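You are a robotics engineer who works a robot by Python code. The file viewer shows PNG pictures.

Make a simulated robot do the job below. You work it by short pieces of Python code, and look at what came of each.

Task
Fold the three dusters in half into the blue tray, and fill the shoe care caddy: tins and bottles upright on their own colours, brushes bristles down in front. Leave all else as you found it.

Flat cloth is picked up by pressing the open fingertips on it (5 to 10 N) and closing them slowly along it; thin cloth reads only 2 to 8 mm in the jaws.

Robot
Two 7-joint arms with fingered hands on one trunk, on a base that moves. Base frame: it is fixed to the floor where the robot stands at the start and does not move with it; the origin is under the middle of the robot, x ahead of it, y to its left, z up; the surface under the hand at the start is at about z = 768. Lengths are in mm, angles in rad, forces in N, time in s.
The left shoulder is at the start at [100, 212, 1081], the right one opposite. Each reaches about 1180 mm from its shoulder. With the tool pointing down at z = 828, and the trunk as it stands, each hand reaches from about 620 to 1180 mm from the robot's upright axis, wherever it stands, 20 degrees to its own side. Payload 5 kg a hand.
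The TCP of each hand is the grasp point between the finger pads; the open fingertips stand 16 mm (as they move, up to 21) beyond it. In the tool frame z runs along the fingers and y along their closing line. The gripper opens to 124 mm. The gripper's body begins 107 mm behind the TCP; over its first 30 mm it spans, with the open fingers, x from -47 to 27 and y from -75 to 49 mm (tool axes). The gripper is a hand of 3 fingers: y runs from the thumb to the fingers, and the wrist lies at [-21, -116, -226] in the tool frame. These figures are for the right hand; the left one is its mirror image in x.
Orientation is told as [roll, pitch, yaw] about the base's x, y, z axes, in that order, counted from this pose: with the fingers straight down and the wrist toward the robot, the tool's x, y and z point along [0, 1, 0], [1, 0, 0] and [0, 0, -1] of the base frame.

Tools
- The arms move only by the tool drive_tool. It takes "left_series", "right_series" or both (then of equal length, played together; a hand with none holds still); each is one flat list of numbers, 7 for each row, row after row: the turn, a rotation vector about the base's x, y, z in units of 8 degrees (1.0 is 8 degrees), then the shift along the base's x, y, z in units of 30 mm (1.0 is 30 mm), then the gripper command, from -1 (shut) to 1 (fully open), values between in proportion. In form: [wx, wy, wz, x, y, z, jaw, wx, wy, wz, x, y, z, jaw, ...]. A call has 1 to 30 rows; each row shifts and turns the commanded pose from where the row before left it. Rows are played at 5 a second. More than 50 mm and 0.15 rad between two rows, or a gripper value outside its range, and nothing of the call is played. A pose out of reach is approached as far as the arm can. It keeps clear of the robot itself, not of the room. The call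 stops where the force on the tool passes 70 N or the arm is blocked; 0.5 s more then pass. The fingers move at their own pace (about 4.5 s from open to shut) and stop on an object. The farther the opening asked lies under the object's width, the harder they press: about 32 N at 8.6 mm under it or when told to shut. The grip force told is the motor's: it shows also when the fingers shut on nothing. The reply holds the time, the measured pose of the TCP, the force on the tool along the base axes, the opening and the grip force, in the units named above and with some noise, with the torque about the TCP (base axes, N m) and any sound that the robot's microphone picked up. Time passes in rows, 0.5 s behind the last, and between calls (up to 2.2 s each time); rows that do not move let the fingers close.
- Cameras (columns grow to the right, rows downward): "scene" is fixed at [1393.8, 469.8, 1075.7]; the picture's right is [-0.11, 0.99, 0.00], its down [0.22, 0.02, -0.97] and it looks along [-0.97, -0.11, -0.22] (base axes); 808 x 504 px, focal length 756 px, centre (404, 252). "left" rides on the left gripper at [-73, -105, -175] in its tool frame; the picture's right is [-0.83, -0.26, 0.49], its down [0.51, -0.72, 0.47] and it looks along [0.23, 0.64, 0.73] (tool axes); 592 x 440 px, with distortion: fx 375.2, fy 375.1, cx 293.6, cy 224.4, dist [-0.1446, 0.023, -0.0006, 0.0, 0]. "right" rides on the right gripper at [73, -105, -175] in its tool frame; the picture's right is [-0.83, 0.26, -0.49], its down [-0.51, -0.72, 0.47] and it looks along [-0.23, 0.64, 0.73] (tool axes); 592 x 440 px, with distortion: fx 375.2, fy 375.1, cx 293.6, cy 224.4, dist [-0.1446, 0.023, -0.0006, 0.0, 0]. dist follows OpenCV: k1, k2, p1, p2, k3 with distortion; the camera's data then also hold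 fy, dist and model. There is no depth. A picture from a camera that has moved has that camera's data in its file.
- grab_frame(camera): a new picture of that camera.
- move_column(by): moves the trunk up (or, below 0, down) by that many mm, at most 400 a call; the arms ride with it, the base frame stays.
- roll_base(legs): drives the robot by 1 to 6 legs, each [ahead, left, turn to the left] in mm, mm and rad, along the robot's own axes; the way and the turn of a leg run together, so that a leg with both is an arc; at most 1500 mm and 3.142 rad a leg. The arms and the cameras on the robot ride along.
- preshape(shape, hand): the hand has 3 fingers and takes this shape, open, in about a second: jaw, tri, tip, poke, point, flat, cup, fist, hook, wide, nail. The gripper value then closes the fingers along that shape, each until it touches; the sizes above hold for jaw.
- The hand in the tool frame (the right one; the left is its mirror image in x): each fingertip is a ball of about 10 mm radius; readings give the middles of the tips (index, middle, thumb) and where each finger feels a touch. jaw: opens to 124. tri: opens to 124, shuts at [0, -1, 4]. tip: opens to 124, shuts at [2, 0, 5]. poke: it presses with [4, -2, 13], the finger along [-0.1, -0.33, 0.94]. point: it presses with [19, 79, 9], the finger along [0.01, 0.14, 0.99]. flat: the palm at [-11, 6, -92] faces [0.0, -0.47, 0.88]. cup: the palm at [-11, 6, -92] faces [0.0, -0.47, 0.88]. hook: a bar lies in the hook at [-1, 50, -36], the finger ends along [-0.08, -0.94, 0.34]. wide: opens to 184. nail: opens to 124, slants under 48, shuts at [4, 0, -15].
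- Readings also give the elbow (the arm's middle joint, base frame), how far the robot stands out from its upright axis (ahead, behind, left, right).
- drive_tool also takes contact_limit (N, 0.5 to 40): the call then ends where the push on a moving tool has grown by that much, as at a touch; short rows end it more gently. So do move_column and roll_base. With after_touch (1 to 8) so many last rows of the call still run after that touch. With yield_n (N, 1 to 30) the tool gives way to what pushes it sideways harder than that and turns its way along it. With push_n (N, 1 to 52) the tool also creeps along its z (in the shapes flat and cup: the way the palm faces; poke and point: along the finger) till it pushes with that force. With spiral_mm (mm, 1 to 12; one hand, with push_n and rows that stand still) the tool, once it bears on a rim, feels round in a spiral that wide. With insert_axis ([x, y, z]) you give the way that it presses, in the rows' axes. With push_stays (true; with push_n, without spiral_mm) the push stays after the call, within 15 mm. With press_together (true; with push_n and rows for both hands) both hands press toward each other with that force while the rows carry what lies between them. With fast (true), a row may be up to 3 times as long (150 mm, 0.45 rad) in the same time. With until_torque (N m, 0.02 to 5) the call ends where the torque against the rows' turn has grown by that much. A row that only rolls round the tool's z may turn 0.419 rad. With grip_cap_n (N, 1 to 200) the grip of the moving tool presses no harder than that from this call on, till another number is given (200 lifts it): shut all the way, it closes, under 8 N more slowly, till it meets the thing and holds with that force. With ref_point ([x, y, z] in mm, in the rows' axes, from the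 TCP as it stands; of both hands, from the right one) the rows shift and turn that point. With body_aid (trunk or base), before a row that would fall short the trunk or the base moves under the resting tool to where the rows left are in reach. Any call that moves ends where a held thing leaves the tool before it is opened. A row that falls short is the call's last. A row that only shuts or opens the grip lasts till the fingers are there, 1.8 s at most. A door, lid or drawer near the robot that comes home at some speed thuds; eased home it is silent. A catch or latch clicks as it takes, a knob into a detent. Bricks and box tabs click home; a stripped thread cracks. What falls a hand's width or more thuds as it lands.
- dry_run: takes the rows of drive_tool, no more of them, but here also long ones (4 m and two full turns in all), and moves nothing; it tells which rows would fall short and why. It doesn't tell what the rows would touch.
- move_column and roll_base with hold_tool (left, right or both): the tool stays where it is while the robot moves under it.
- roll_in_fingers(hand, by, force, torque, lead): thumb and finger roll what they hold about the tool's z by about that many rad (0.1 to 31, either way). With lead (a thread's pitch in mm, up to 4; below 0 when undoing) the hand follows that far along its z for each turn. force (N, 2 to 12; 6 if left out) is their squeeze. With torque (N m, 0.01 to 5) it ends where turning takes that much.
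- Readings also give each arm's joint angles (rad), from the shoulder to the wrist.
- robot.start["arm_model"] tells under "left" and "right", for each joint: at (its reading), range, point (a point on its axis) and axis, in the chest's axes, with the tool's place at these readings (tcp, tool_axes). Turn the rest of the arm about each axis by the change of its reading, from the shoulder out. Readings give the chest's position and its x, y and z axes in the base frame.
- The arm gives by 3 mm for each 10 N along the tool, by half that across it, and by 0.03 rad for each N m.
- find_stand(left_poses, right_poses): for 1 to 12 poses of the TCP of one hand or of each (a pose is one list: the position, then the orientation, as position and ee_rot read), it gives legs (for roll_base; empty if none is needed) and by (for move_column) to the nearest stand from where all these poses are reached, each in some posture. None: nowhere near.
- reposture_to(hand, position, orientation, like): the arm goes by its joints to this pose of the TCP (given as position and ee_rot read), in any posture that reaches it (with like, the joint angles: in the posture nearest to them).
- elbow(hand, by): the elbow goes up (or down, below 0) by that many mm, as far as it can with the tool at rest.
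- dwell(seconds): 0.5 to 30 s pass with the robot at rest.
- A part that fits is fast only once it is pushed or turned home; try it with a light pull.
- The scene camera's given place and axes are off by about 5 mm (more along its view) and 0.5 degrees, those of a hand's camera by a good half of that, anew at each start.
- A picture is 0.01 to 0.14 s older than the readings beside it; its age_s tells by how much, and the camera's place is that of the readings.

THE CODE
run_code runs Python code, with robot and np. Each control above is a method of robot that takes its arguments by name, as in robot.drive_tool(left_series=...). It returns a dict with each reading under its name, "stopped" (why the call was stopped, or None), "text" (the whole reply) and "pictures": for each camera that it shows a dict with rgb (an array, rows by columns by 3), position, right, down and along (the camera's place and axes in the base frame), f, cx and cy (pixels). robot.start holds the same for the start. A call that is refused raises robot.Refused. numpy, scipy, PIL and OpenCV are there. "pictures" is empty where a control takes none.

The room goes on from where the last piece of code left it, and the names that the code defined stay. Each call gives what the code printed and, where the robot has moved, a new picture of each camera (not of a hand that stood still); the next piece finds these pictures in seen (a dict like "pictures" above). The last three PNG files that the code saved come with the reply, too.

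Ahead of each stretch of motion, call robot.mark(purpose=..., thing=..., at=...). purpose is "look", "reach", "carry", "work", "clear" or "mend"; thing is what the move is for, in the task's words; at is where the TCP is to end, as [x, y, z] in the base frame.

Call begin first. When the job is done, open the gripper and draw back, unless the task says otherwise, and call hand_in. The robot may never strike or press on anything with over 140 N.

Request:
begin()

```text
The code runs in /workdir/runs/start0.
time_s: 0.0
left_position: [481.9, 618.8, 1009.2]
left_ee_rot: [0.002, -0.003, -0.003]
left_ft_force: [0.0, 0.0, 0.0]
left_wrist_torque: [0.0, 0.0, 0.0]
left_width: 123.7
left_grip_force: 0.1
left_shape: jaw
left_fingertips: [[-9.0, 71.2, 5.0], [15.9, 70.5, 4.6], [0.5, -71.8, 1.8]]
left_joint angles: [0.201, 1.159, 1.155, 2.086, 1.424, -1.696, 0.129]
left_elbow: [45.1, 663.1, 928.9]
right_position: [705.4, 81.8, 1013.0]
right_ee_rot: [0.002, -0.002, 0.0]
right_ft_force: [0.0, 0.0, 0.0]
right_wrist_torque: [0.0, 0.0, 0.0]
right_width: 123.7
right_grip_force: 0.0
right_shape: jaw
right_fingertips: [[9.3, 70.4, 4.1], [-15.8, 72.1, 5.2], [0.0, -71.5, 1.8]]
right_joint angles: [2.354, 0.417, -1.389, 1.937, 1.134, -1.696, 1.454]
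right_elbow: [546.0, -373.0, 1155.1]
trunk travel left (down, up): [-270.0, 294.0]
robot x, y, heading: [0.0, 0.8, -0.001]
stands out: [800.0, 300.0, 750.0, 450.0]
chest position: [84.0, -0.1, 1093.0]
chest axes: [[0.8049, -0.0001, -0.5935], [0.0001, 1.0, 0.0], [0.5935, -0.0001, 0.8049]]
at 0 s; pictures: scene, right, left
```

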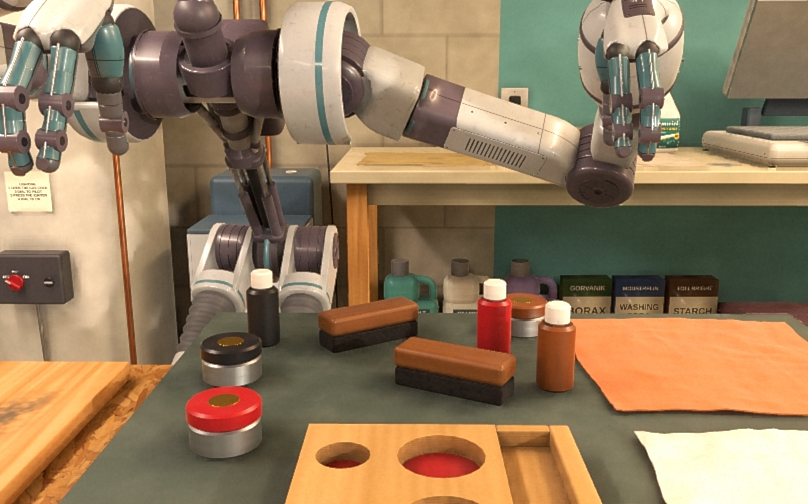

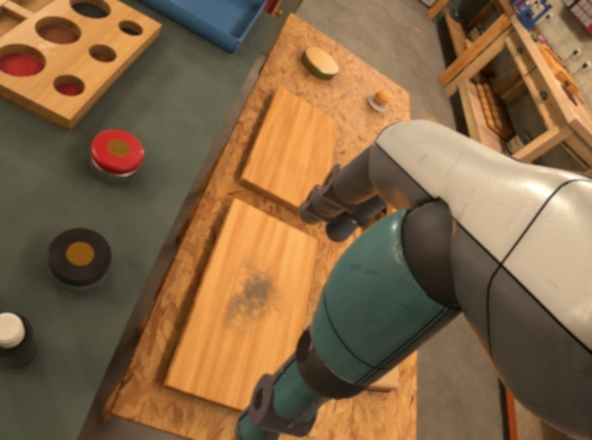

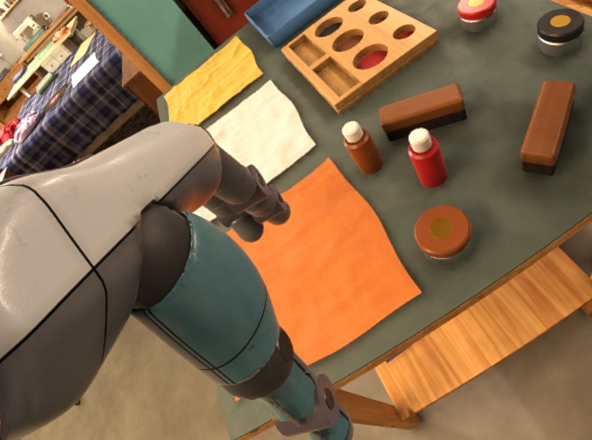

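```python
import numpy as np, cv2, json, os
from PIL import Image
s=robot.start
for k,v in s.items():
    if k!='pictures' and k!='text': print(k, v)
for c,p in s['pictures'].items():
    print(c, {k:(v if k!='rgb' else v.shape) for k,v in p.items()})
for c,p in s['pictures'].items():
    im=Image.fromarray(p['rgb']); im=im.resize((im.width*2,im.height*2),Image.LANCZOS); im.save(f'{c}0.png')
print(os.listdir('.'))
```

```text
stopped None
time_s 0.0
left_position [481.9, 618.8, 1009.2]
left_ee_rot [0.002, -0.003, -0.003]
left_ft_force [0.0, 0.0, 0.0]
left_wrist_torque [0.0, 0.0, 0.0]
left_width 123.7
left_grip_force 0.1
left_shape jaw
left_fingertips [[-9.0, 71.2, 5.0], [15.9, 70.5, 4.6], [0.5, -71.8, 1.8]]
left_joint angles [0.201, 1.159, 1.155, 2.086, 1.424, -1.696, 0.129]
left_elbow [45.1, 663.1, 928.9]
right_position [705.4, 81.8, 1013.0]
right_ee_rot [0.002, -0.002, 0.0]
right_ft_force [0.0, 0.0, 0.0]
right_wrist_torque [0.0, 0.0, 0.0]
right_width 123.7
right_grip_force 0.0
right_shape jaw
right_fingertips [[9.3, 70.4, 4.1], [-15.8, 72.1, 5.2], [0.0, -71.5, 1.8]]
right_joint angles [2.354, 0.417, -1.389, 1.937, 1.134, -1.696, 1.454]
right_elbow [546.0, -373.0, 1155.1]
trunk travel left (down, up) [-270.0, 294.0]
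robot x, y, heading [0.0, 0.8, -0.001]
stands out [800.0, 300.0, 750.0, 450.0]
chest position [84.0, -0.1, 1093.0]
chest axes [[0.8049, -0.0001, -0.5935], [0.0001, 1.0, 0.0], [0.5935, -0.0001, 0.8049]]
arm_model {'left': {'at': [0.20141, 1.15925, 1.15611, 2.08567, 1.42436, -1.69611, 0.12985], 'range': [[-1.15192, 2.96706], [-0.40143, 2.56563], [-2.56563, 2.56563], [0.03491, 2.51327], [-2.86234, 2.86234], [-2.00713, 2.00713], [-3.00197, 3.00197]], 'point': [[20.0, 127.9, 0.0], [20.0, 211.7, 0.0], [31.5, 343.3, -56.3], [66.4, 663.3, -155.1], [95.3, 679.7, -13.1], [142.8, 639.9, 280.7], [195.6, 639.9, 265.1]], 'axis': [[0.0, -1.0, 0.0], [0.9798, 0.0, 0.2], [-0.08, -0.9165, 0.3919], [0.9706, -0.1612, -0.1788], [-0.1582, 0.1326, -0.9785], [-0.0378, -0.991, -0.1282], [-0.9592, 0.0, 0.2829]], 'slides': [False, False, False, False, False, False, False], 'tcp': [370.1, 618.7, 168.5], 'tool_axes': [[0.0012, 1.0, 0.004], [0.8032, -0.0034, 0.5958], [0.5958, 0.0025, -0.8032]]}, 'right': {'at': [2.35462, 0.41661, -1.38998, 1.93766, 1.13377, -1.69611, 1.45299], 'range': [[-1.15192, 2.96706], [-0.40143, 2.56563], [-2.56563, 2.56563], [0.03491, 2.51327], [-2.86234, 2.86234], [-2.00713, 2.00713], [-3.00197, 3.00197]], 'point': [[20.0, -128.0, 0.0], [20.0, -211.7, 0.0], [112.9, -269.8, 92.7], [335.4, -373.0, 323.5], [346.7, -235.8, 371.6], [320.4, 59.9, 416.5], [373.1, 60.0, 400.9]], 'axis': [[0.0, -1.0, 0.0], [0.706, 0.0, -0.7082], [0.6476, -0.4047, 0.6456], [-0.746, -0.1644, 0.6453], [-0.0876, 0.9849, 0.1496], [0.2824, -0.1195, 0.9518], [0.9588, 0.0016, -0.2842]], 'slides': [False, False, False, False, False, False, False], 'tcp': [547.6, 81.7, 304.1], 'tool_axes': [[-0.0009, 1.0, 0.0024], [0.804, -0.0007, 0.5946], [0.5946, 0.0025, -0.804]]}}
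scene {'position': array([1393.8,  469.8, 1075.7]), 'right': array([-0.1107,  0.9939,  0.    ]), 'down': array([ 0.2226,  0.0248, -0.9746]), 'along': array([-0.9686, -0.1079, -0.224 ]), 'f': 756.1, 'cx': 404.0, 'cy': 252.0, 'age_s': 0.03, 'rgb': (504, 808, 3)}
right {'position': array([ 599.9,  154.3, 1189.3]), 'right': array([ 0.2586, -0.8321,  0.4906]), 'down': array([-0.7222, -0.5039, -0.4739]), 'along': array([ 0.6415, -0.2317, -0.7313]), 'f': 375.2, 'cx': 293.6, 'cy': 224.4, 'fy': 375.1, 'dist': array([-0.1446,  0.023 , -0.0006,  0.    ,  0.    ]), 'model': 'radial', 'age_s': 0.025, 'rgb': (440, 592, 3)}
left {'position': array([ 376. ,  545.1, 1184.7]), 'right': array([-0.2646, -0.8275, -0.4953]), 'down': array([-0.7174,  0.5122, -0.4722]), 'along': array([ 0.6444,  0.2304, -0.7291]), 'f': 375.2, 'cx': 293.6, 'cy': 224.4, 'fy': 375.1, 'dist': array([-0.1446,  0.023 , -0.0006,  0.    ,  0.    ]), 'model': 'radial', 'age_s': 0.034, 'rgb': (440, 592, 3)}
['now.json', '.link', 'left0.png', '.new', '.mark', '.shown', 'right0.png', 'scene0.png', 'printed.txt', 'pics']
at 0 s; pictures: scene0.png, right0.png, left0.png
```

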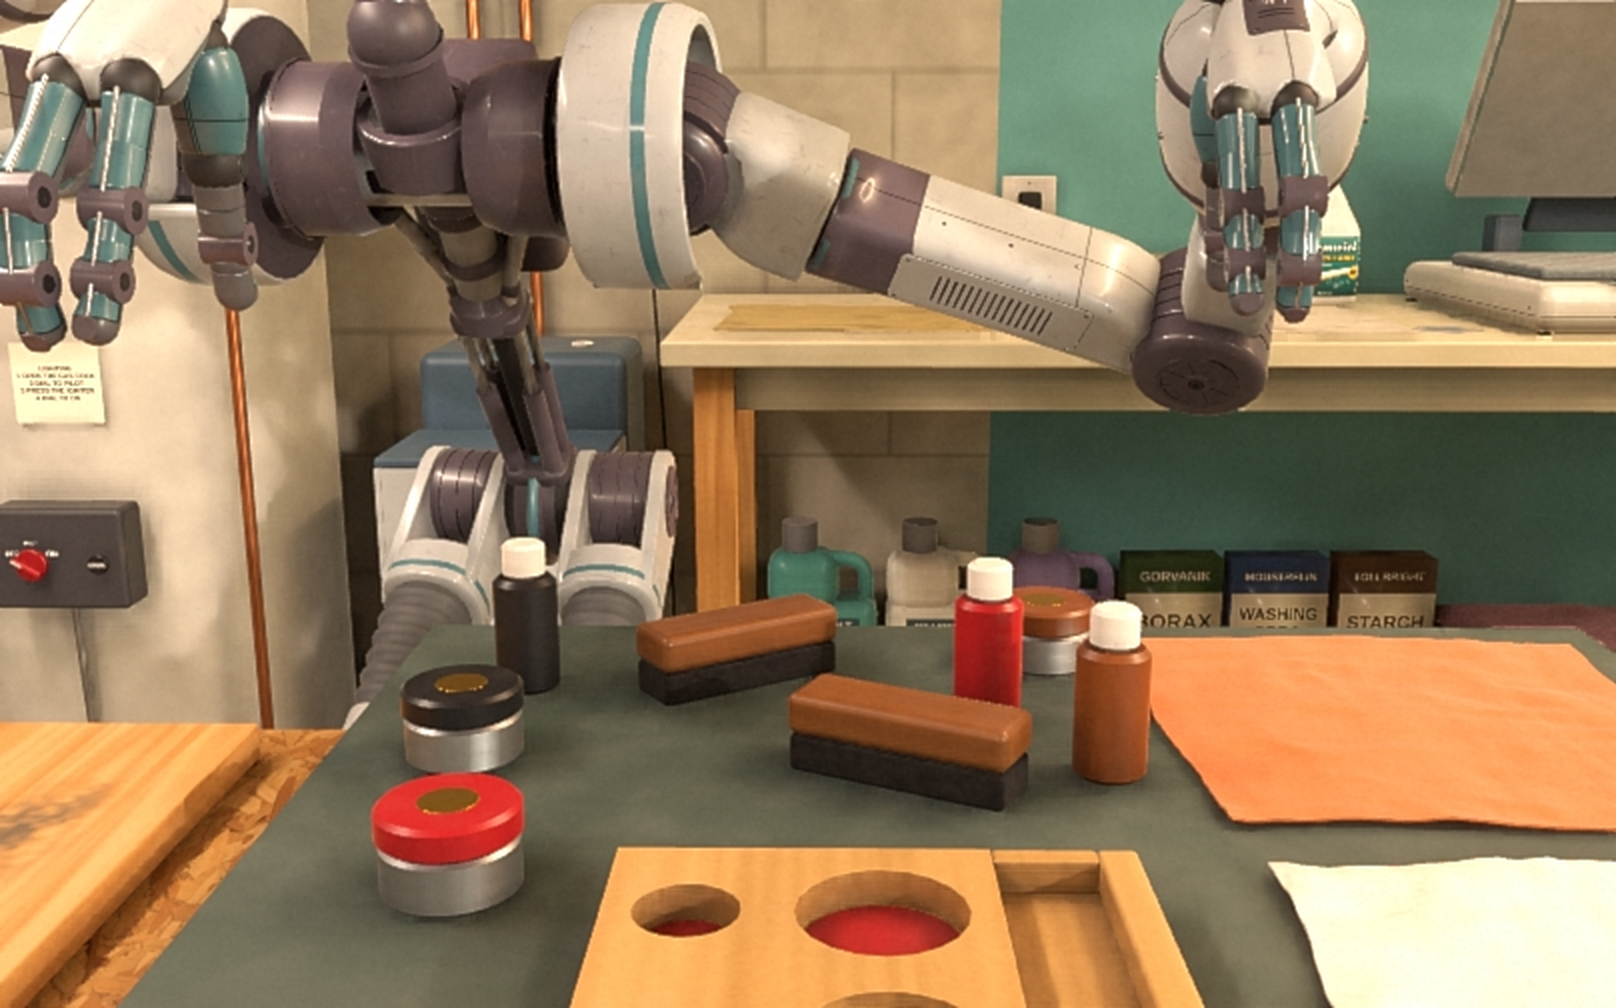

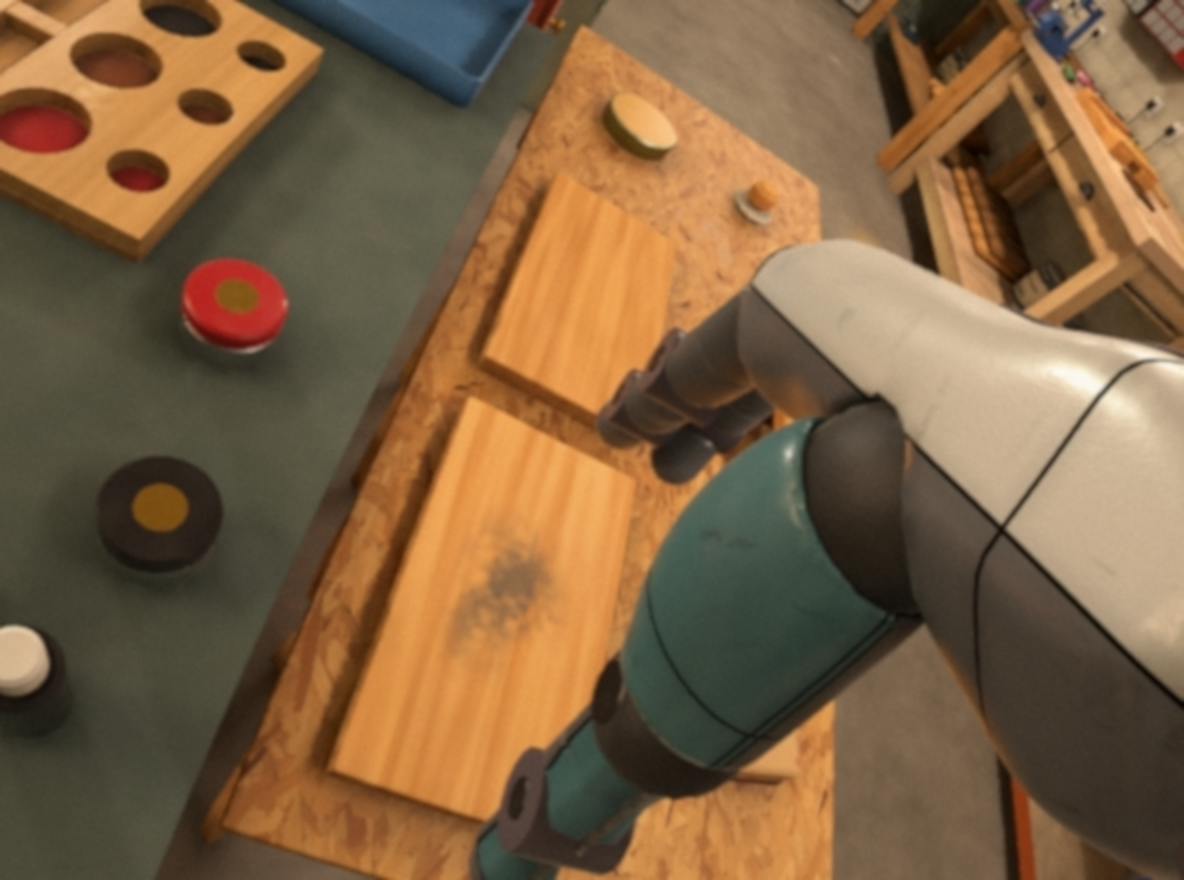

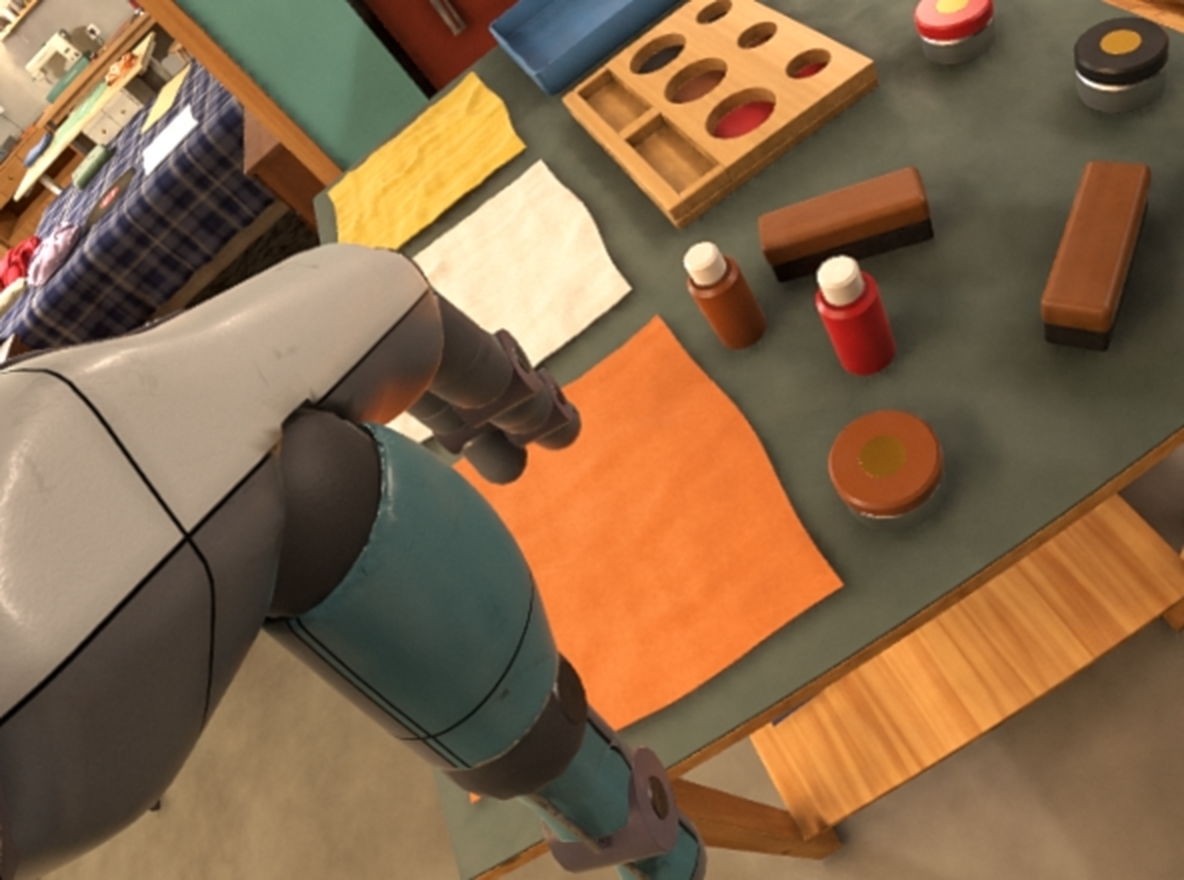

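```python
from scipy.spatial.transform import Rotation as Rot
from PIL import ImageDraw
P0=s['pictures']
def camR(p): 
    M=np.stack([p['right'],p['down'],p['along']]).astype(float)
    u,_,vt=np.linalg.svd(M); return u@vt
def proj(p,X):
    X=np.asarray(X,float); q=(X-p['position'])@camR(p).T
    x=q[...,0]/q[...,2]; y=q[...,1]/q[...,2]
    if 'dist' in p:
        k1,k2,p1,p2,k3=p['dist']; r2=x*x+y*y; d=1+k1*r2+k2*r2*r2+k3*r2**3
        x,y=x*d+2*p1*x*y+p2*(r2+2*x*x), y*d+p1*(r2+2*y*y)+2*p2*x*y
    return np.stack([p['f']*x+p['cx'],p.get('fy',p['f'])*y+p['cy']],-1), q[...,2]
def ray(p,uv):
    uv=np.asarray(uv,float).reshape(-1,1,2)
    K=np.array([[p['f'],0,p['cx']],[0,p.get('fy',p['f']),p['cy']],[0,0,1]])
    n=cv2.undistortPointsIter(uv,K,np.array(p.get('dist',np.zeros(5)),float),None,None,(cv2.TERM_CRITERIA_COUNT|cv2.TERM_CRITERIA_EPS,100,1e-9)).reshape(-1,2)
    d=np.c_[n,np.ones(len(n))]@camR(p); d/=np.linalg.norm(d,axis=1,keepdims=True)
    return d
def onz(p,uv,z):
    d=ray(p,uv); t=(z-p['position'][2])/d[:,2]
    r=p['position']+d*t[:,None]
    return r[0] if len(r)==1 else r
def tri(obs):
    A=np.zeros((3,3));b=np.zeros(3); L=[]
    for p,uv in obs:
        d=ray(p,uv)[0]; M=np.eye(3)-np.outer(d,d); A+=M; b+=M@p['position']; L.append((M,p['position']))
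    X=np.linalg.solve(A,b)
    return X.round(1),[round(float(np.linalg.norm(M@(X-c))),1) for M,c in L]
def ortho(p,z,x0=350,x1=1350,y0=50,y1=1050,sc=1.0,grid=50):
    # picture: up=+x, left=+y
    xs=x1-(np.arange(int((x1-x0)*sc))+.5)/sc; ys=y1-(np.arange(int((y1-y0)*sc))+.5)/sc
    X,Y=np.meshgrid(xs,ys,indexing='ij')
    W=np.stack([X,Y,np.full_like(X,z)],-1)
    uv,dep=proj(p,W)
    q=(W-p['position'])@camR(p).T
    bad=(dep<=1)|((q[...,0]**2+q[...,1]**2)/np.maximum(dep,1)**2>2.2)
    uv[bad]=-100
    im=cv2.remap(p['rgb'],uv[...,0].astype(np.float32),uv[...,1].astype(np.float32),cv2.INTER_CUBIC)
    im=Image.fromarray(im)
    if grid:
        d=ImageDraw.Draw(im,'RGBA')
        for x in range(int(np.ceil(x0/grid)*grid),int(x1)+1,grid):
            d.line([(0,(x1-x)*sc),(im.width,(x1-x)*sc)],fill=(255,255,255,70)); d.text((2,(x1-x)*sc),str(x),fill=(0,255,255,255))
        for y in range(int(np.ceil(y0/grid)*grid),int(y1)+1,grid):
            d.line([((y1-y)*sc,0),((y1-y)*sc,im.height)],fill=(255,255,255,70)); d.text(((y1-y)*sc+2,2),str(y),fill=(0,255,255,255))
    return im
for c in P0: ortho(P0[c],768,350,1450,50,1150).save(f'o_{c}.png')
```

```text
at 0 s; pictures: o_scene.png, o_right.png, o_left.png
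```

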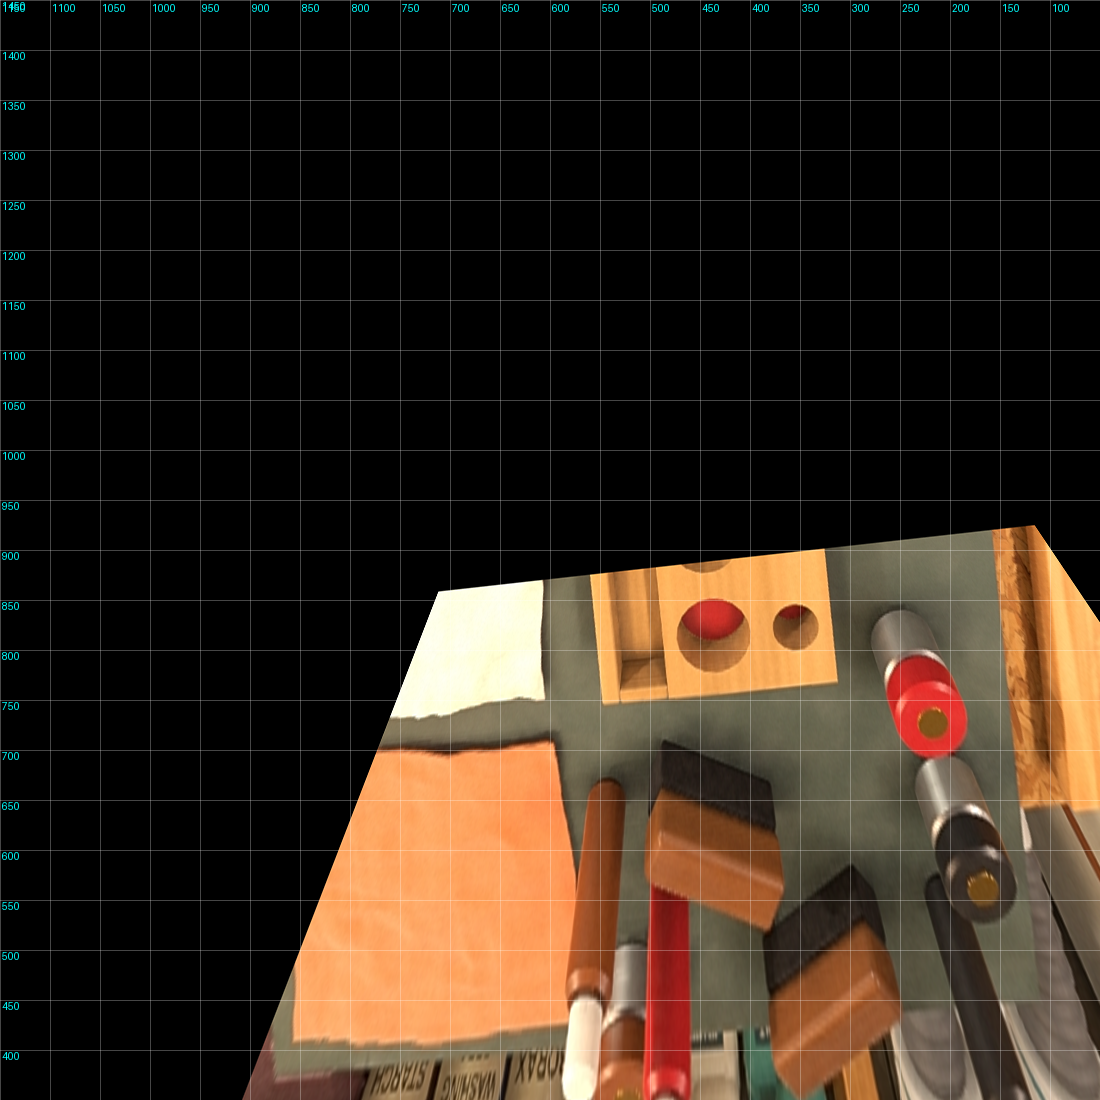

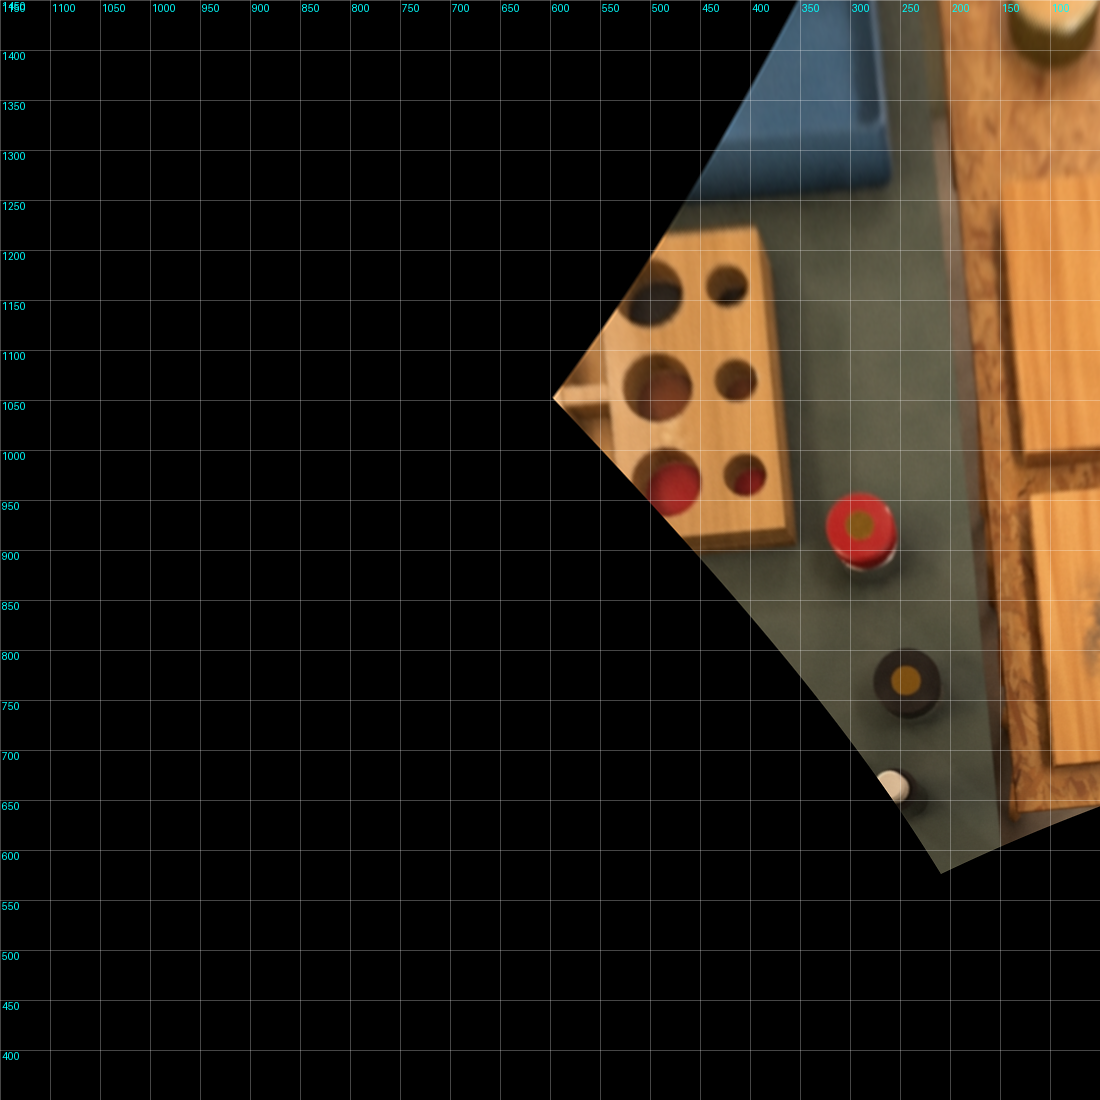

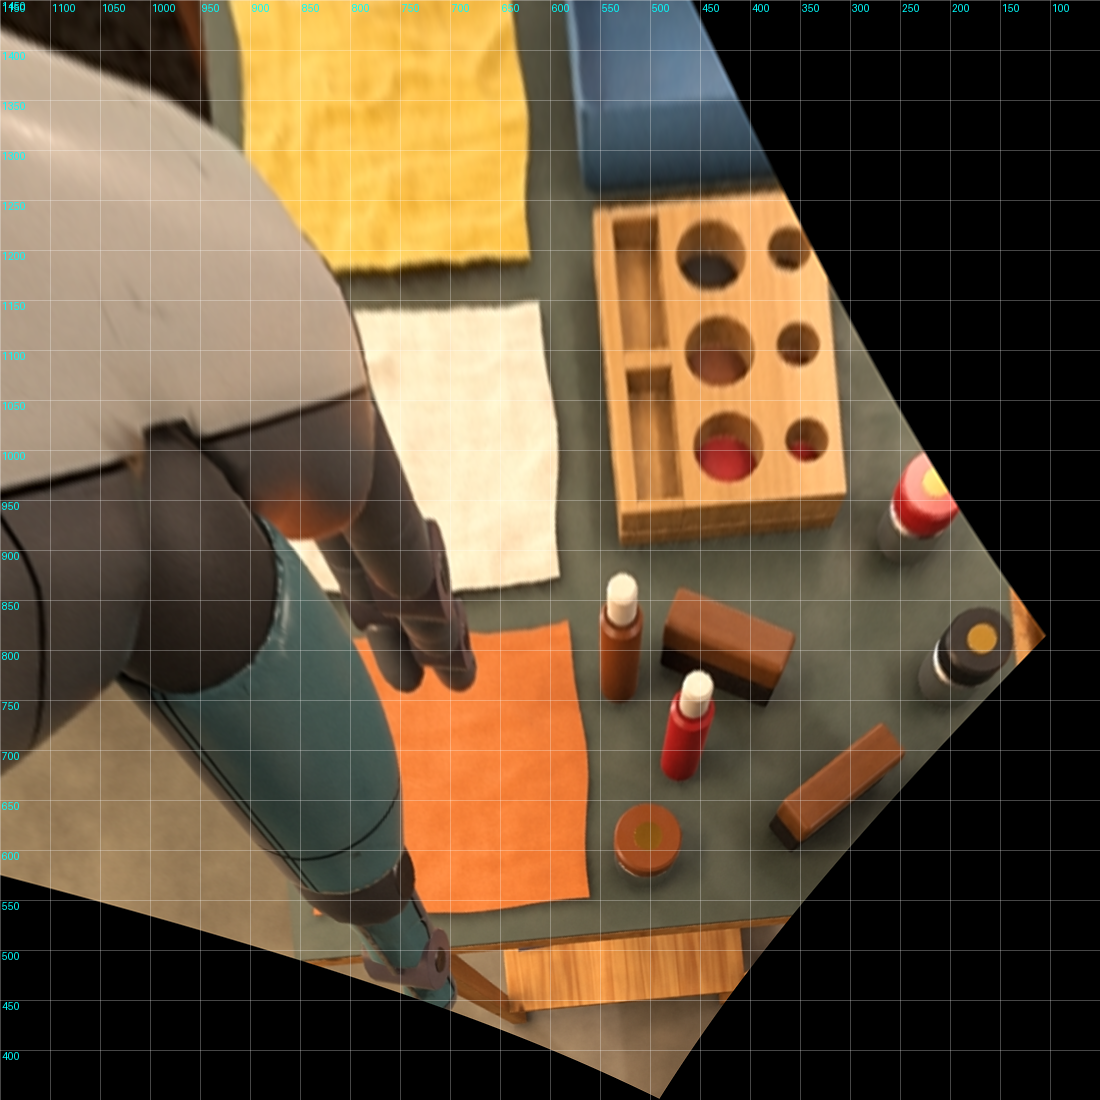

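```python
S,Rr,L=P0['scene'],P0['right'],P0['left']
def h(u,v): return (u/2-0.25,v/2-0.25)
pts={
'orange far-right corner':[(S,h(1232,821)),(L,h(658,316))],
'white near-right corner':[(S,h(1270,863)),(L,h(631,289))],
'caddy near-left top':[(S,h(1135,852)),(L,h(673,213))],
'caddy near-right top':[(S,h(617,849)),(L,h(874,62)),(Rr,h(139,240))],
'red tin top':[(S,h(447,801)),(Rr,h(237,296))],
'black tin top':[(S,h(461,683)),(Rr,h(160,507)),(L,h(1121,43))],
'brown tin top':[(S,h(1046,598)),(L,h(883,456))],
'red small hole':[(S,h(685,910)),(Rr,h(137,170)),(L,h(808,63))],
'red big hole':[(S,h(883,912)),(L,h(741,113))],
'red bottle cap':[(S,h(990,564)),(L,h(839,272))],
'brown bottle cap':[(S,h(1115,608)),(L,h(702,256))],
'black bottle cap':[(S,h(522,543)),(Rr,h(15,657))],
}
for k,o in pts.items(): print(k,*tri(o))
```

```text
orange far-right corner [788.4 580.  803.7] [1.3, 1.3]
white near-right corner [829.6 588.1 805.1] [1.3, 1.3]
caddy near-left top [859.1 531.  821.2] [2.6, 2.6]
caddy near-right top [879.3 337.6 822.4] [2.4, 2.0, 1.0]
red tin top [872.4 270.2 834.5] [1.8, 1.8]
black tin top [740.8 230.3 834.7] [2.0, 1.6, 1.6]
brown tin top [574.4 510.1 836.3] [1.6, 1.6]
red small hole [924.6 372.3 823.5] [2.6, 0.4, 2.4]
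red big hole [917.9 440.1 822.9] [2.5, 2.5]
red bottle cap [659.9 477.4 878.2] [1.7, 1.7]
brown bottle cap [731.3 532.8 878.3] [1.6, 1.6]
black bottle cap [646.8 233.4 877.9] [2.0, 2.0]
at 0 s; pictures: none, as the robot has not moved
```

```python
for c in P0: ortho(P0[c],801,450,1550,100,1000).save(f'o_{c}.png')
```

```text
at 0 s; pictures: o_scene.png, o_right.png, o_left.png
```

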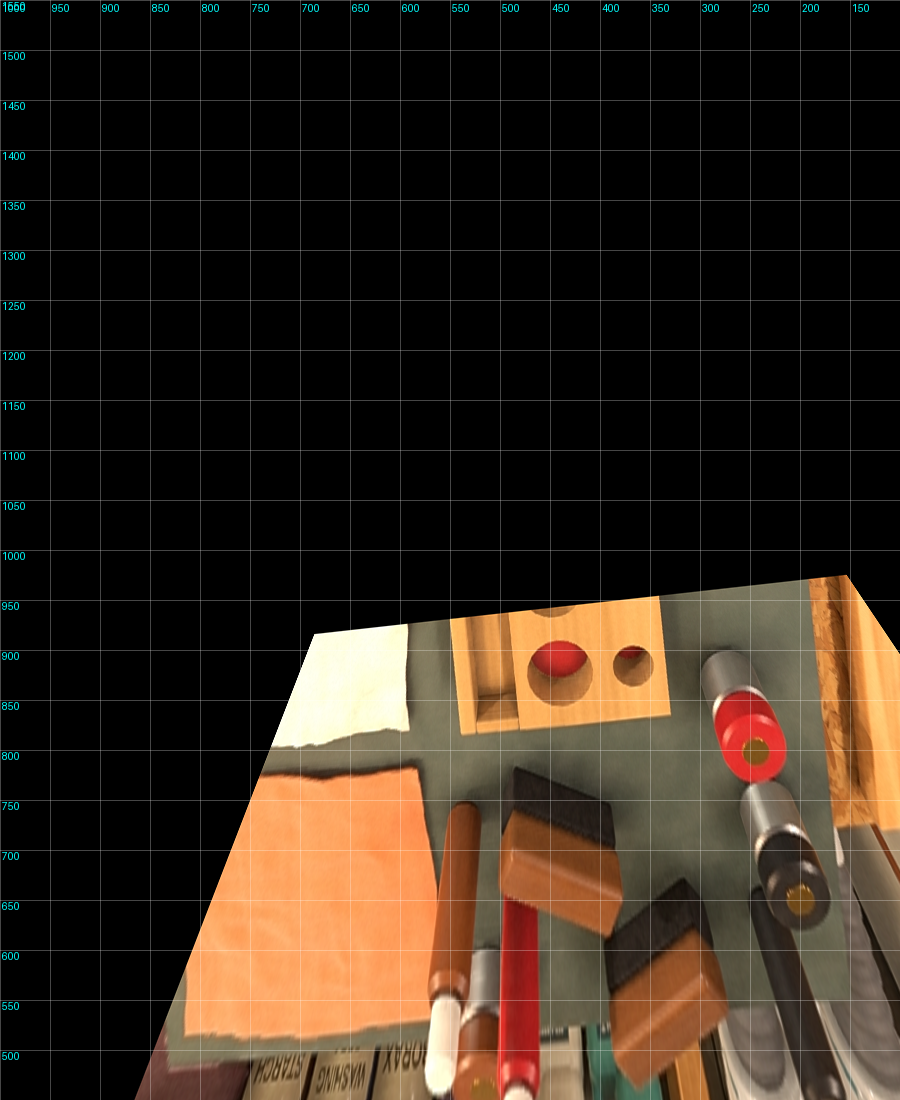

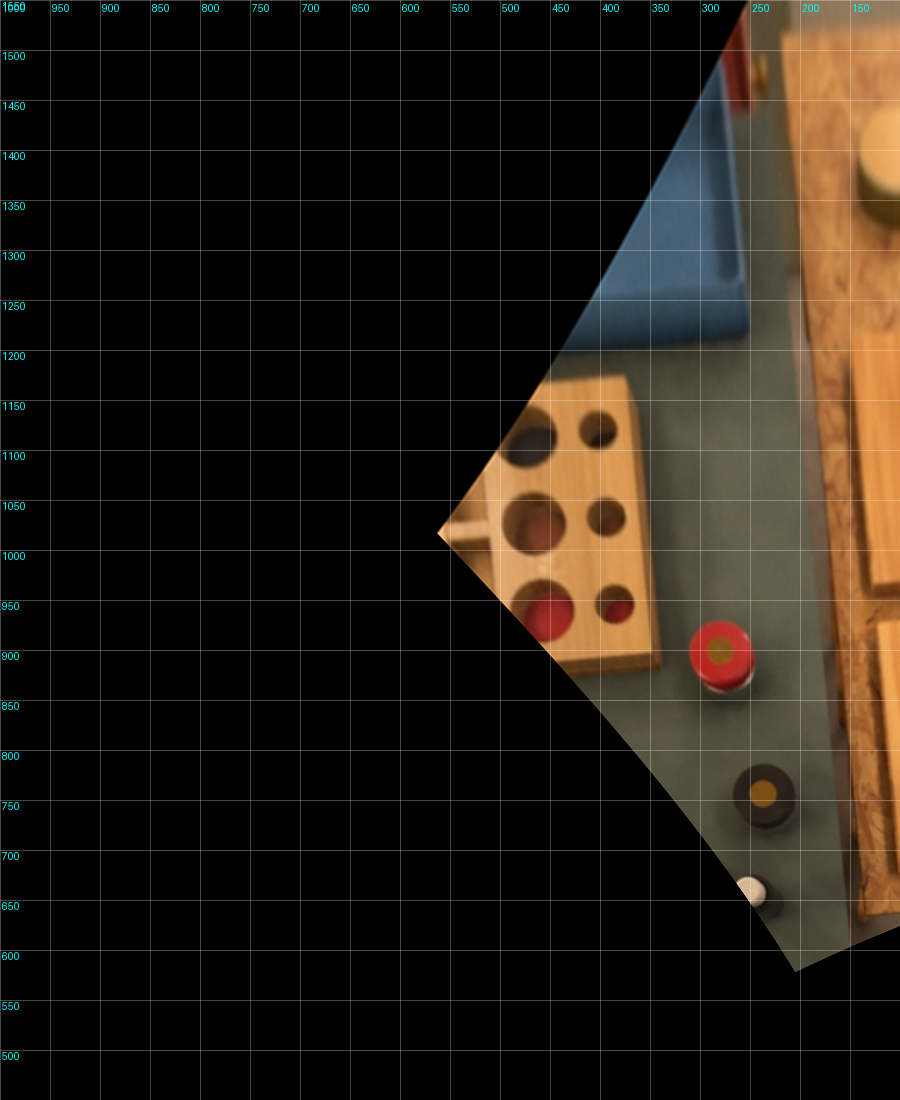

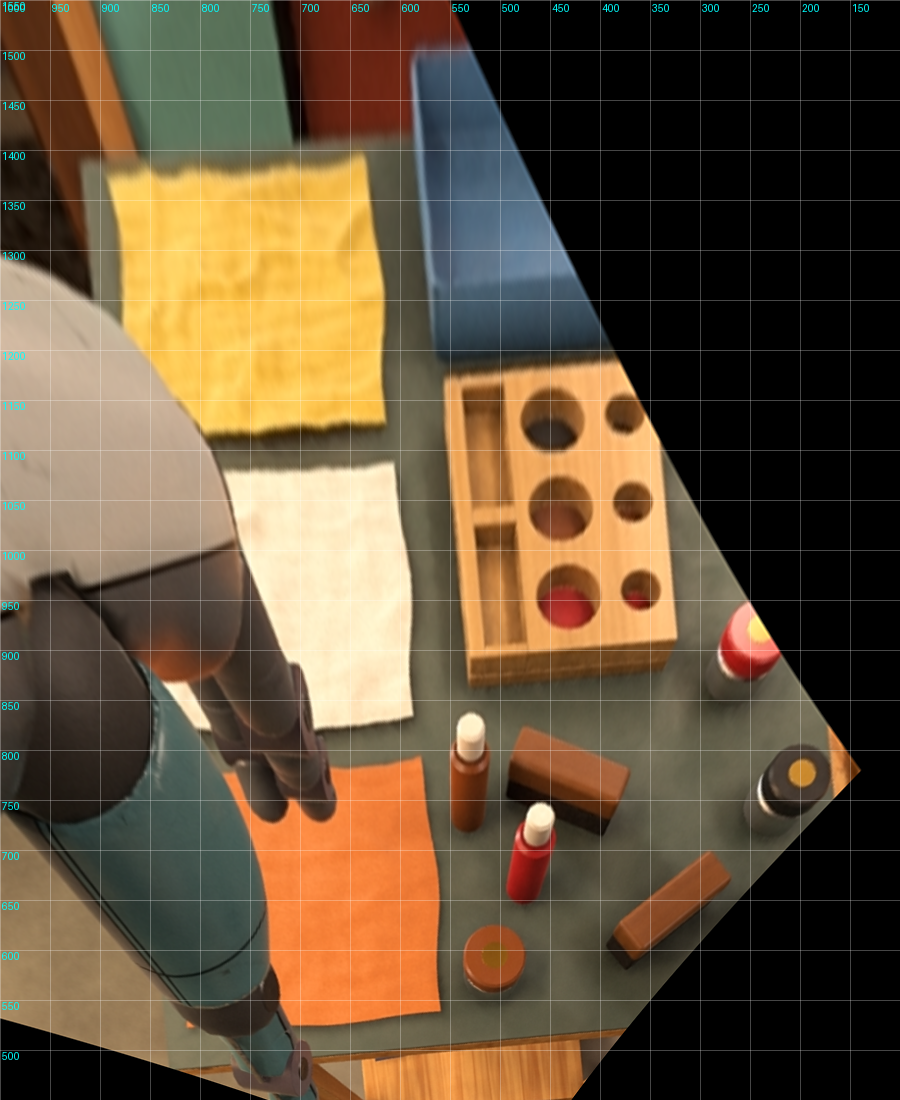

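```python
print(proj(S,L['position']),proj(S,Rr['position']))
ortho(L,0,-500,3500,-500,3500,sc=0.25,grid=250).save('floorL.png')
R0=np.array([[0,1,0],[1,0,0],[0,0,-1.]]).T
def Rof(rpy): return Rot.from_euler('xyz',rpy).as_matrix()@R0
def rpyof(R): return Rot.from_matrix(R@R0.T).as_euler('xyz')
for name,lp,rp in [
 ('orange',[[648,790,815,0,0,.096]],[[667,590,815,0,0,.096]]),
 ('white',[[940,825,815,0,0,.096]],[[960,625,815,0,0,.096]]),
 ('yellow',[[1240,857,815,0,0,.096]],[[1260,657,815,0,0,.096]]),
 ('tray',[[1370,525,930,0,-.4,.096],[1225,510,830,0,-.3,.096]],[[1390,325,930,0,-.4,.096],[1245,310,830,0,-.3,.096]]),
 ]:
    try:
        r=robot.find_stand(left_poses=lp,right_poses=rp); print(name,r if not isinstance(r,dict) else {k:v for k,v in r.items() if k!='pictures'})
    except robot.Refused as e: print(name,'refused',e)
```

```text
(array([552.72272791, -10.47786319]), array(953.30378611)) (array([184.55803175, -35.11618193]), array(777.56744472))
orange {'stopped': None, 'text': 'legs: [[75.0, 150.0, 0.0]]\nby: 0.0', 'legs': [[75.0, 150.0, 0.0]], 'by': 0.0}
white {'stopped': None, 'text': 'legs: [[225.0, 300.0, 0.0]]\nby: 0.0', 'legs': [[225.0, 300.0, 0.0]], 'by': 0.0}
yellow {'stopped': None, 'text': 'legs: [[375.0, 450.0, 0.0], [0.0, 0.0, 0.262]]\nby: 0.0', 'legs': [[375.0, 450.0, 0.0], [0.0, 0.0, 0.262]], 'by': 0.0}
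tray {'stopped': None, 'text': 'legs: [[375.0, 450.0, 0.0]]\nby: 100.0', 'legs': [[375.0, 450.0, 0.0]], 'by': 100.0}
at 0 s; pictures: scene, floorL.png
```

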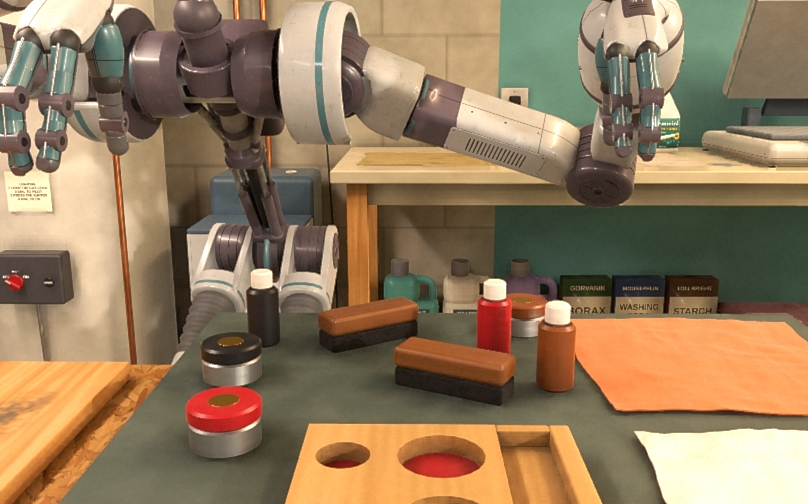

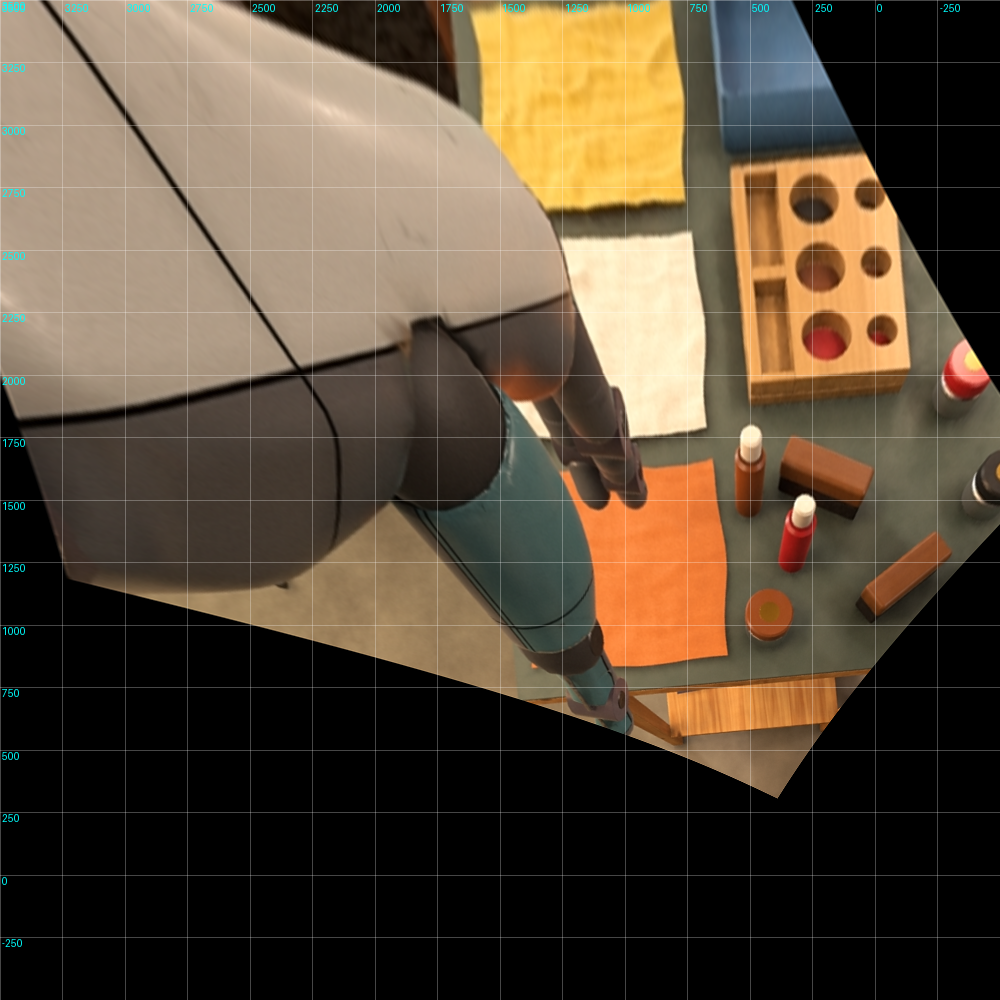

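```python
AM=s['arm_model']
def fk(side,q,chest_p,chest_A):
    m=AM[side]; T=np.eye(4); pts=[]
    for i in range(7):
        a=np.array(m['axis'][i]); a/=np.linalg.norm(a); p=np.array(m['point'][i])
        pts.append(T[:3,:3]@p+T[:3,3])
        Rj=Rot.from_rotvec(a*(q[i]-m['at'][i])).as_matrix()
        J=np.eye(4);J[:3,:3]=Rj;J[:3,3]=p-Rj@p
        T=T@J
    C=np.array(chest_A).T
    tcp=T[:3,:3]@np.array(m['tcp'])+T[:3,3]; Rt=T[:3,:3]@np.array(m['tool_axes']).T
    return C@tcp+chest_p, C@Rt, np.array(pts)@C.T+chest_p
for sd in ('left','right'):
    p,R,pts=fk(sd,s[sd+'_joint angles'],np.array(s['chest position']),s['chest axes']); print(p.round(1),rpyof(R).round(3)); print(pts.round(0))
st=s
def onerow(side,pos,rpy,g=0.0,st_=None):
    st_=st_ or st
    dR=Rof(rpy)@Rof(st_[side+'_ee_rot']).T
    return list(np.degrees(Rot.from_matrix(dR).as_rotvec())/8)+list((np.array(pos)-st_[side+'_position'])/30)+[g]
def dry(l=None,r=None):
    kw={}
    if l is not None: kw['left_series']=onerow('left',l[:3],l[3:])
    if r is not None: kw['right_series']=onerow('right',r[:3],r[3:])
    try: return robot.dry_run(**kw)['text']
    except robot.Refused as e: return 'REFUSED '+str(e)
for x in (1050,1100,1130,1160,1200,1250):
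    print(x,dry(l=[x,110,815,0,0,0]))
for x in (1150,1200,1250,1300):
    print('pitched',x,dry(l=[x,110,930,0,-.45,0]))
```

```text
[ 482.   618.4 1008.3] [ 0.003 -0.002 -0.004]
[[ 100.  128. 1081.]
 [ 100.  212. 1081.]
 [  76.  343. 1029.]
 [  45.  663.  929.]
 [ 153.  680. 1026.]
 [ 366.  640. 1234.]
 [ 399.  640. 1190.]]
[ 705.6   81.4 1012.9] [ 0.004 -0.001 -0.002]
[[ 100. -128. 1081.]
 [ 100. -212. 1081.]
 [ 230. -270. 1101.]
 [ 546. -373. 1154.]
 [ 584. -236. 1186.]
 [ 589.   59. 1238.]
 [ 623.   60. 1194.]]
1050 every row is in reach
left fingertips at the last pose, as now bent (base frame): [[1121.0, 101.0, 811.0], [1121.0, 126.0, 810.0], [978.0, 110.0, 813.0]]
1100 every row is in reach
left fingertips at the last pose, as now bent (base frame): [[1171.0, 101.0, 811.0], [1171.0, 126.0, 810.0], [1028.0, 110.0, 813.0]]
1130 left hand would fall short: row 1 (row 1: joint 2 at its end (1 is at the shoulder); short by 148.0 mm and 0.0 rad; another posture of the arm reaches the last pose; with body_aid the robot looks for a place from which the rows are in reach)
left fingertips at the last pose, as now bent (base frame): [[1201.0, 101.0, 811.0], [1201.0, 126.0, 810.0], [1058.0, 110.0, 813.0]]
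1160 left hand would fall short: row 1 (row 1: joint 2 at its end (1 is at the shoulder); short by 174.0 mm and 0.0 rad; the last pose is in reach with the trunk moved by -150.0 mm; with body_aid the robot looks for a place from which the rows are in reach)
left fingertips at the last pose, as now bent (base frame): [[1231.0, 101.0, 811.0], [1231.0, 126.0, 810.0], [1088.0, 110.0, 813.0]]
1200 left hand would fall short: row 1 (row 1: joint 2 at its end (1 is at the shoulder); short by 209.0 mm and 0.0 rad; no clear posture reaches the last pose from here; it does with the base 100.0 mm ahead and 0.0 to the left and the trunk moved by -150.0; with body_aid the robot looks for a place from which the rows are in reach)
left fingertips at the last pose, as now bent (base frame): [[1271.0, 101.0, 811.0], [1271.0, 126.0, 810.0], [1128.0, 110.0, 813.0]]
1250 left hand would fall short: row 1 (row 1: the arm is stretched; short by 136.0 mm and 0.0 rad; no clear posture reaches the last pose from here; it does with the base 200.0 mm ahead and 0.0 to the left; with body_aid the robot looks for a place from which the rows are in reach)
left fingertips at the last pose, as now bent (base frame): [[1321.0, 101.0, 811.0], [1321.0, 126.0, 810.0], [1178.0, 110.0, 813.0]]
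pitched 1150 every row is in reach
left fingertips at the last pose, as now bent (base frame): [[1216.0, 101.0, 957.0], [1216.0, 126.0, 956.0], [1086.0, 110.0, 897.0]]
pitched 1200 every row is in reach
left fingertips at the last pose, as now bent (base frame): [[1266.0, 101.0, 957.0], [1266.0, 126.0, 956.0], [1136.0, 110.0, 897.0]]
pitched 1250 left hand would fall short: row 1 (row 1: the arm is stretched; short by 35.0 mm and 0.017 rad; the last pose is in reach with the trunk moved by -200.0 mm; with body_aid the robot looks for a place from which the rows are in reach)
left fingertips at the last pose, as now bent (base frame): [[1316.0, 101.0, 957.0], [1316.0, 126.0, 956.0], [1186.0, 110.0, 897.0]]
pitched 1300 left hand would fall short: row 1 (row 1: the arm is stretched; short by 97.0 mm and 0.035 rad; no clear posture reaches the last pose from here; it does with the base 200.0 mm ahead and 0.0 to the left; with body_aid the robot looks for a place from which the rows are in reach)
left fingertips at the last pose, as now bent (base frame): [[1366.0, 101.0, 957.0], [1366.0, 126.0, 956.0], [1236.0, 110.0, 897.0]]
at 0 s; pictures: scene
```

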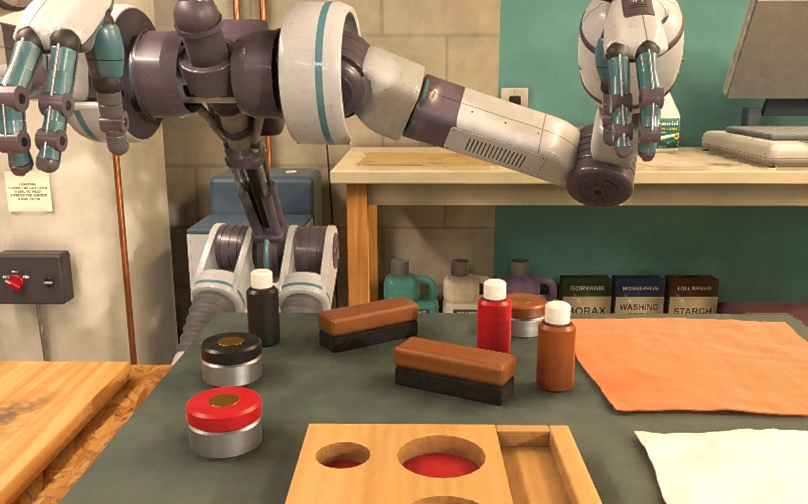

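```python
def dry2(seq):
    ls=[];rs=[];cur={'left_position':st['left_position'],'left_ee_rot':st['left_ee_rot'],'right_position':st['right_position'],'right_ee_rot':st['right_ee_rot']}
    for l,r in seq:
        ls+=onerow('left',l[:3],l[3:],0,cur); rs+=onerow('right',r[:3],r[3:],0,cur)
        cur={'left_position':np.array(l[:3]),'left_ee_rot':l[3:],'right_position':np.array(r[:3]),'right_ee_rot':r[3:]}
    try: return '\n'.join(x for x in robot.dry_run(left_series=ls,right_series=rs)['text'].split('\n') if 'fingertips' not in x)
    except robot.Refused as e: return 'REFUSED '+str(e)
for x in (600,800,1050):
  for yaw in (0,0.2):
    seq=[([x,200,900,0,0,0],[x,-200,900,0,0,0])]+[([x,d/2,830,0,0,-yaw],[x,-d/2,830,0,0,yaw]) for d in (300,260,240,220,200,180,160,140)]
    print(x,yaw,dry2(seq))
```

```text
600 0 every row is in reach
600 0.2 every row is in reach
800 0 every row is in reach
800 0.2 every row is in reach
1050 0 left hand would fall short: row 1, 2, 3, 4, 5, 6, 7, 8, 9 (row 1: joint 2 at its end (1 is at the shoulder); short by 30.0 mm and 0.0 rad; another posture of the arm reaches the last pose; with body_aid the robot looks for a place from which the rows are in reach)
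1050 0.2 left hand would fall short: row 1, 2, 3, 4, 5, 6, 7, 8, 9 (row 1: joint 2 at its end (1 is at the shoulder); short by 30.0 mm and 0.0 rad; another posture of the arm reaches the last pose; with body_aid the robot looks for a place from which the rows are in reach)
at 0 s; pictures: scene
```

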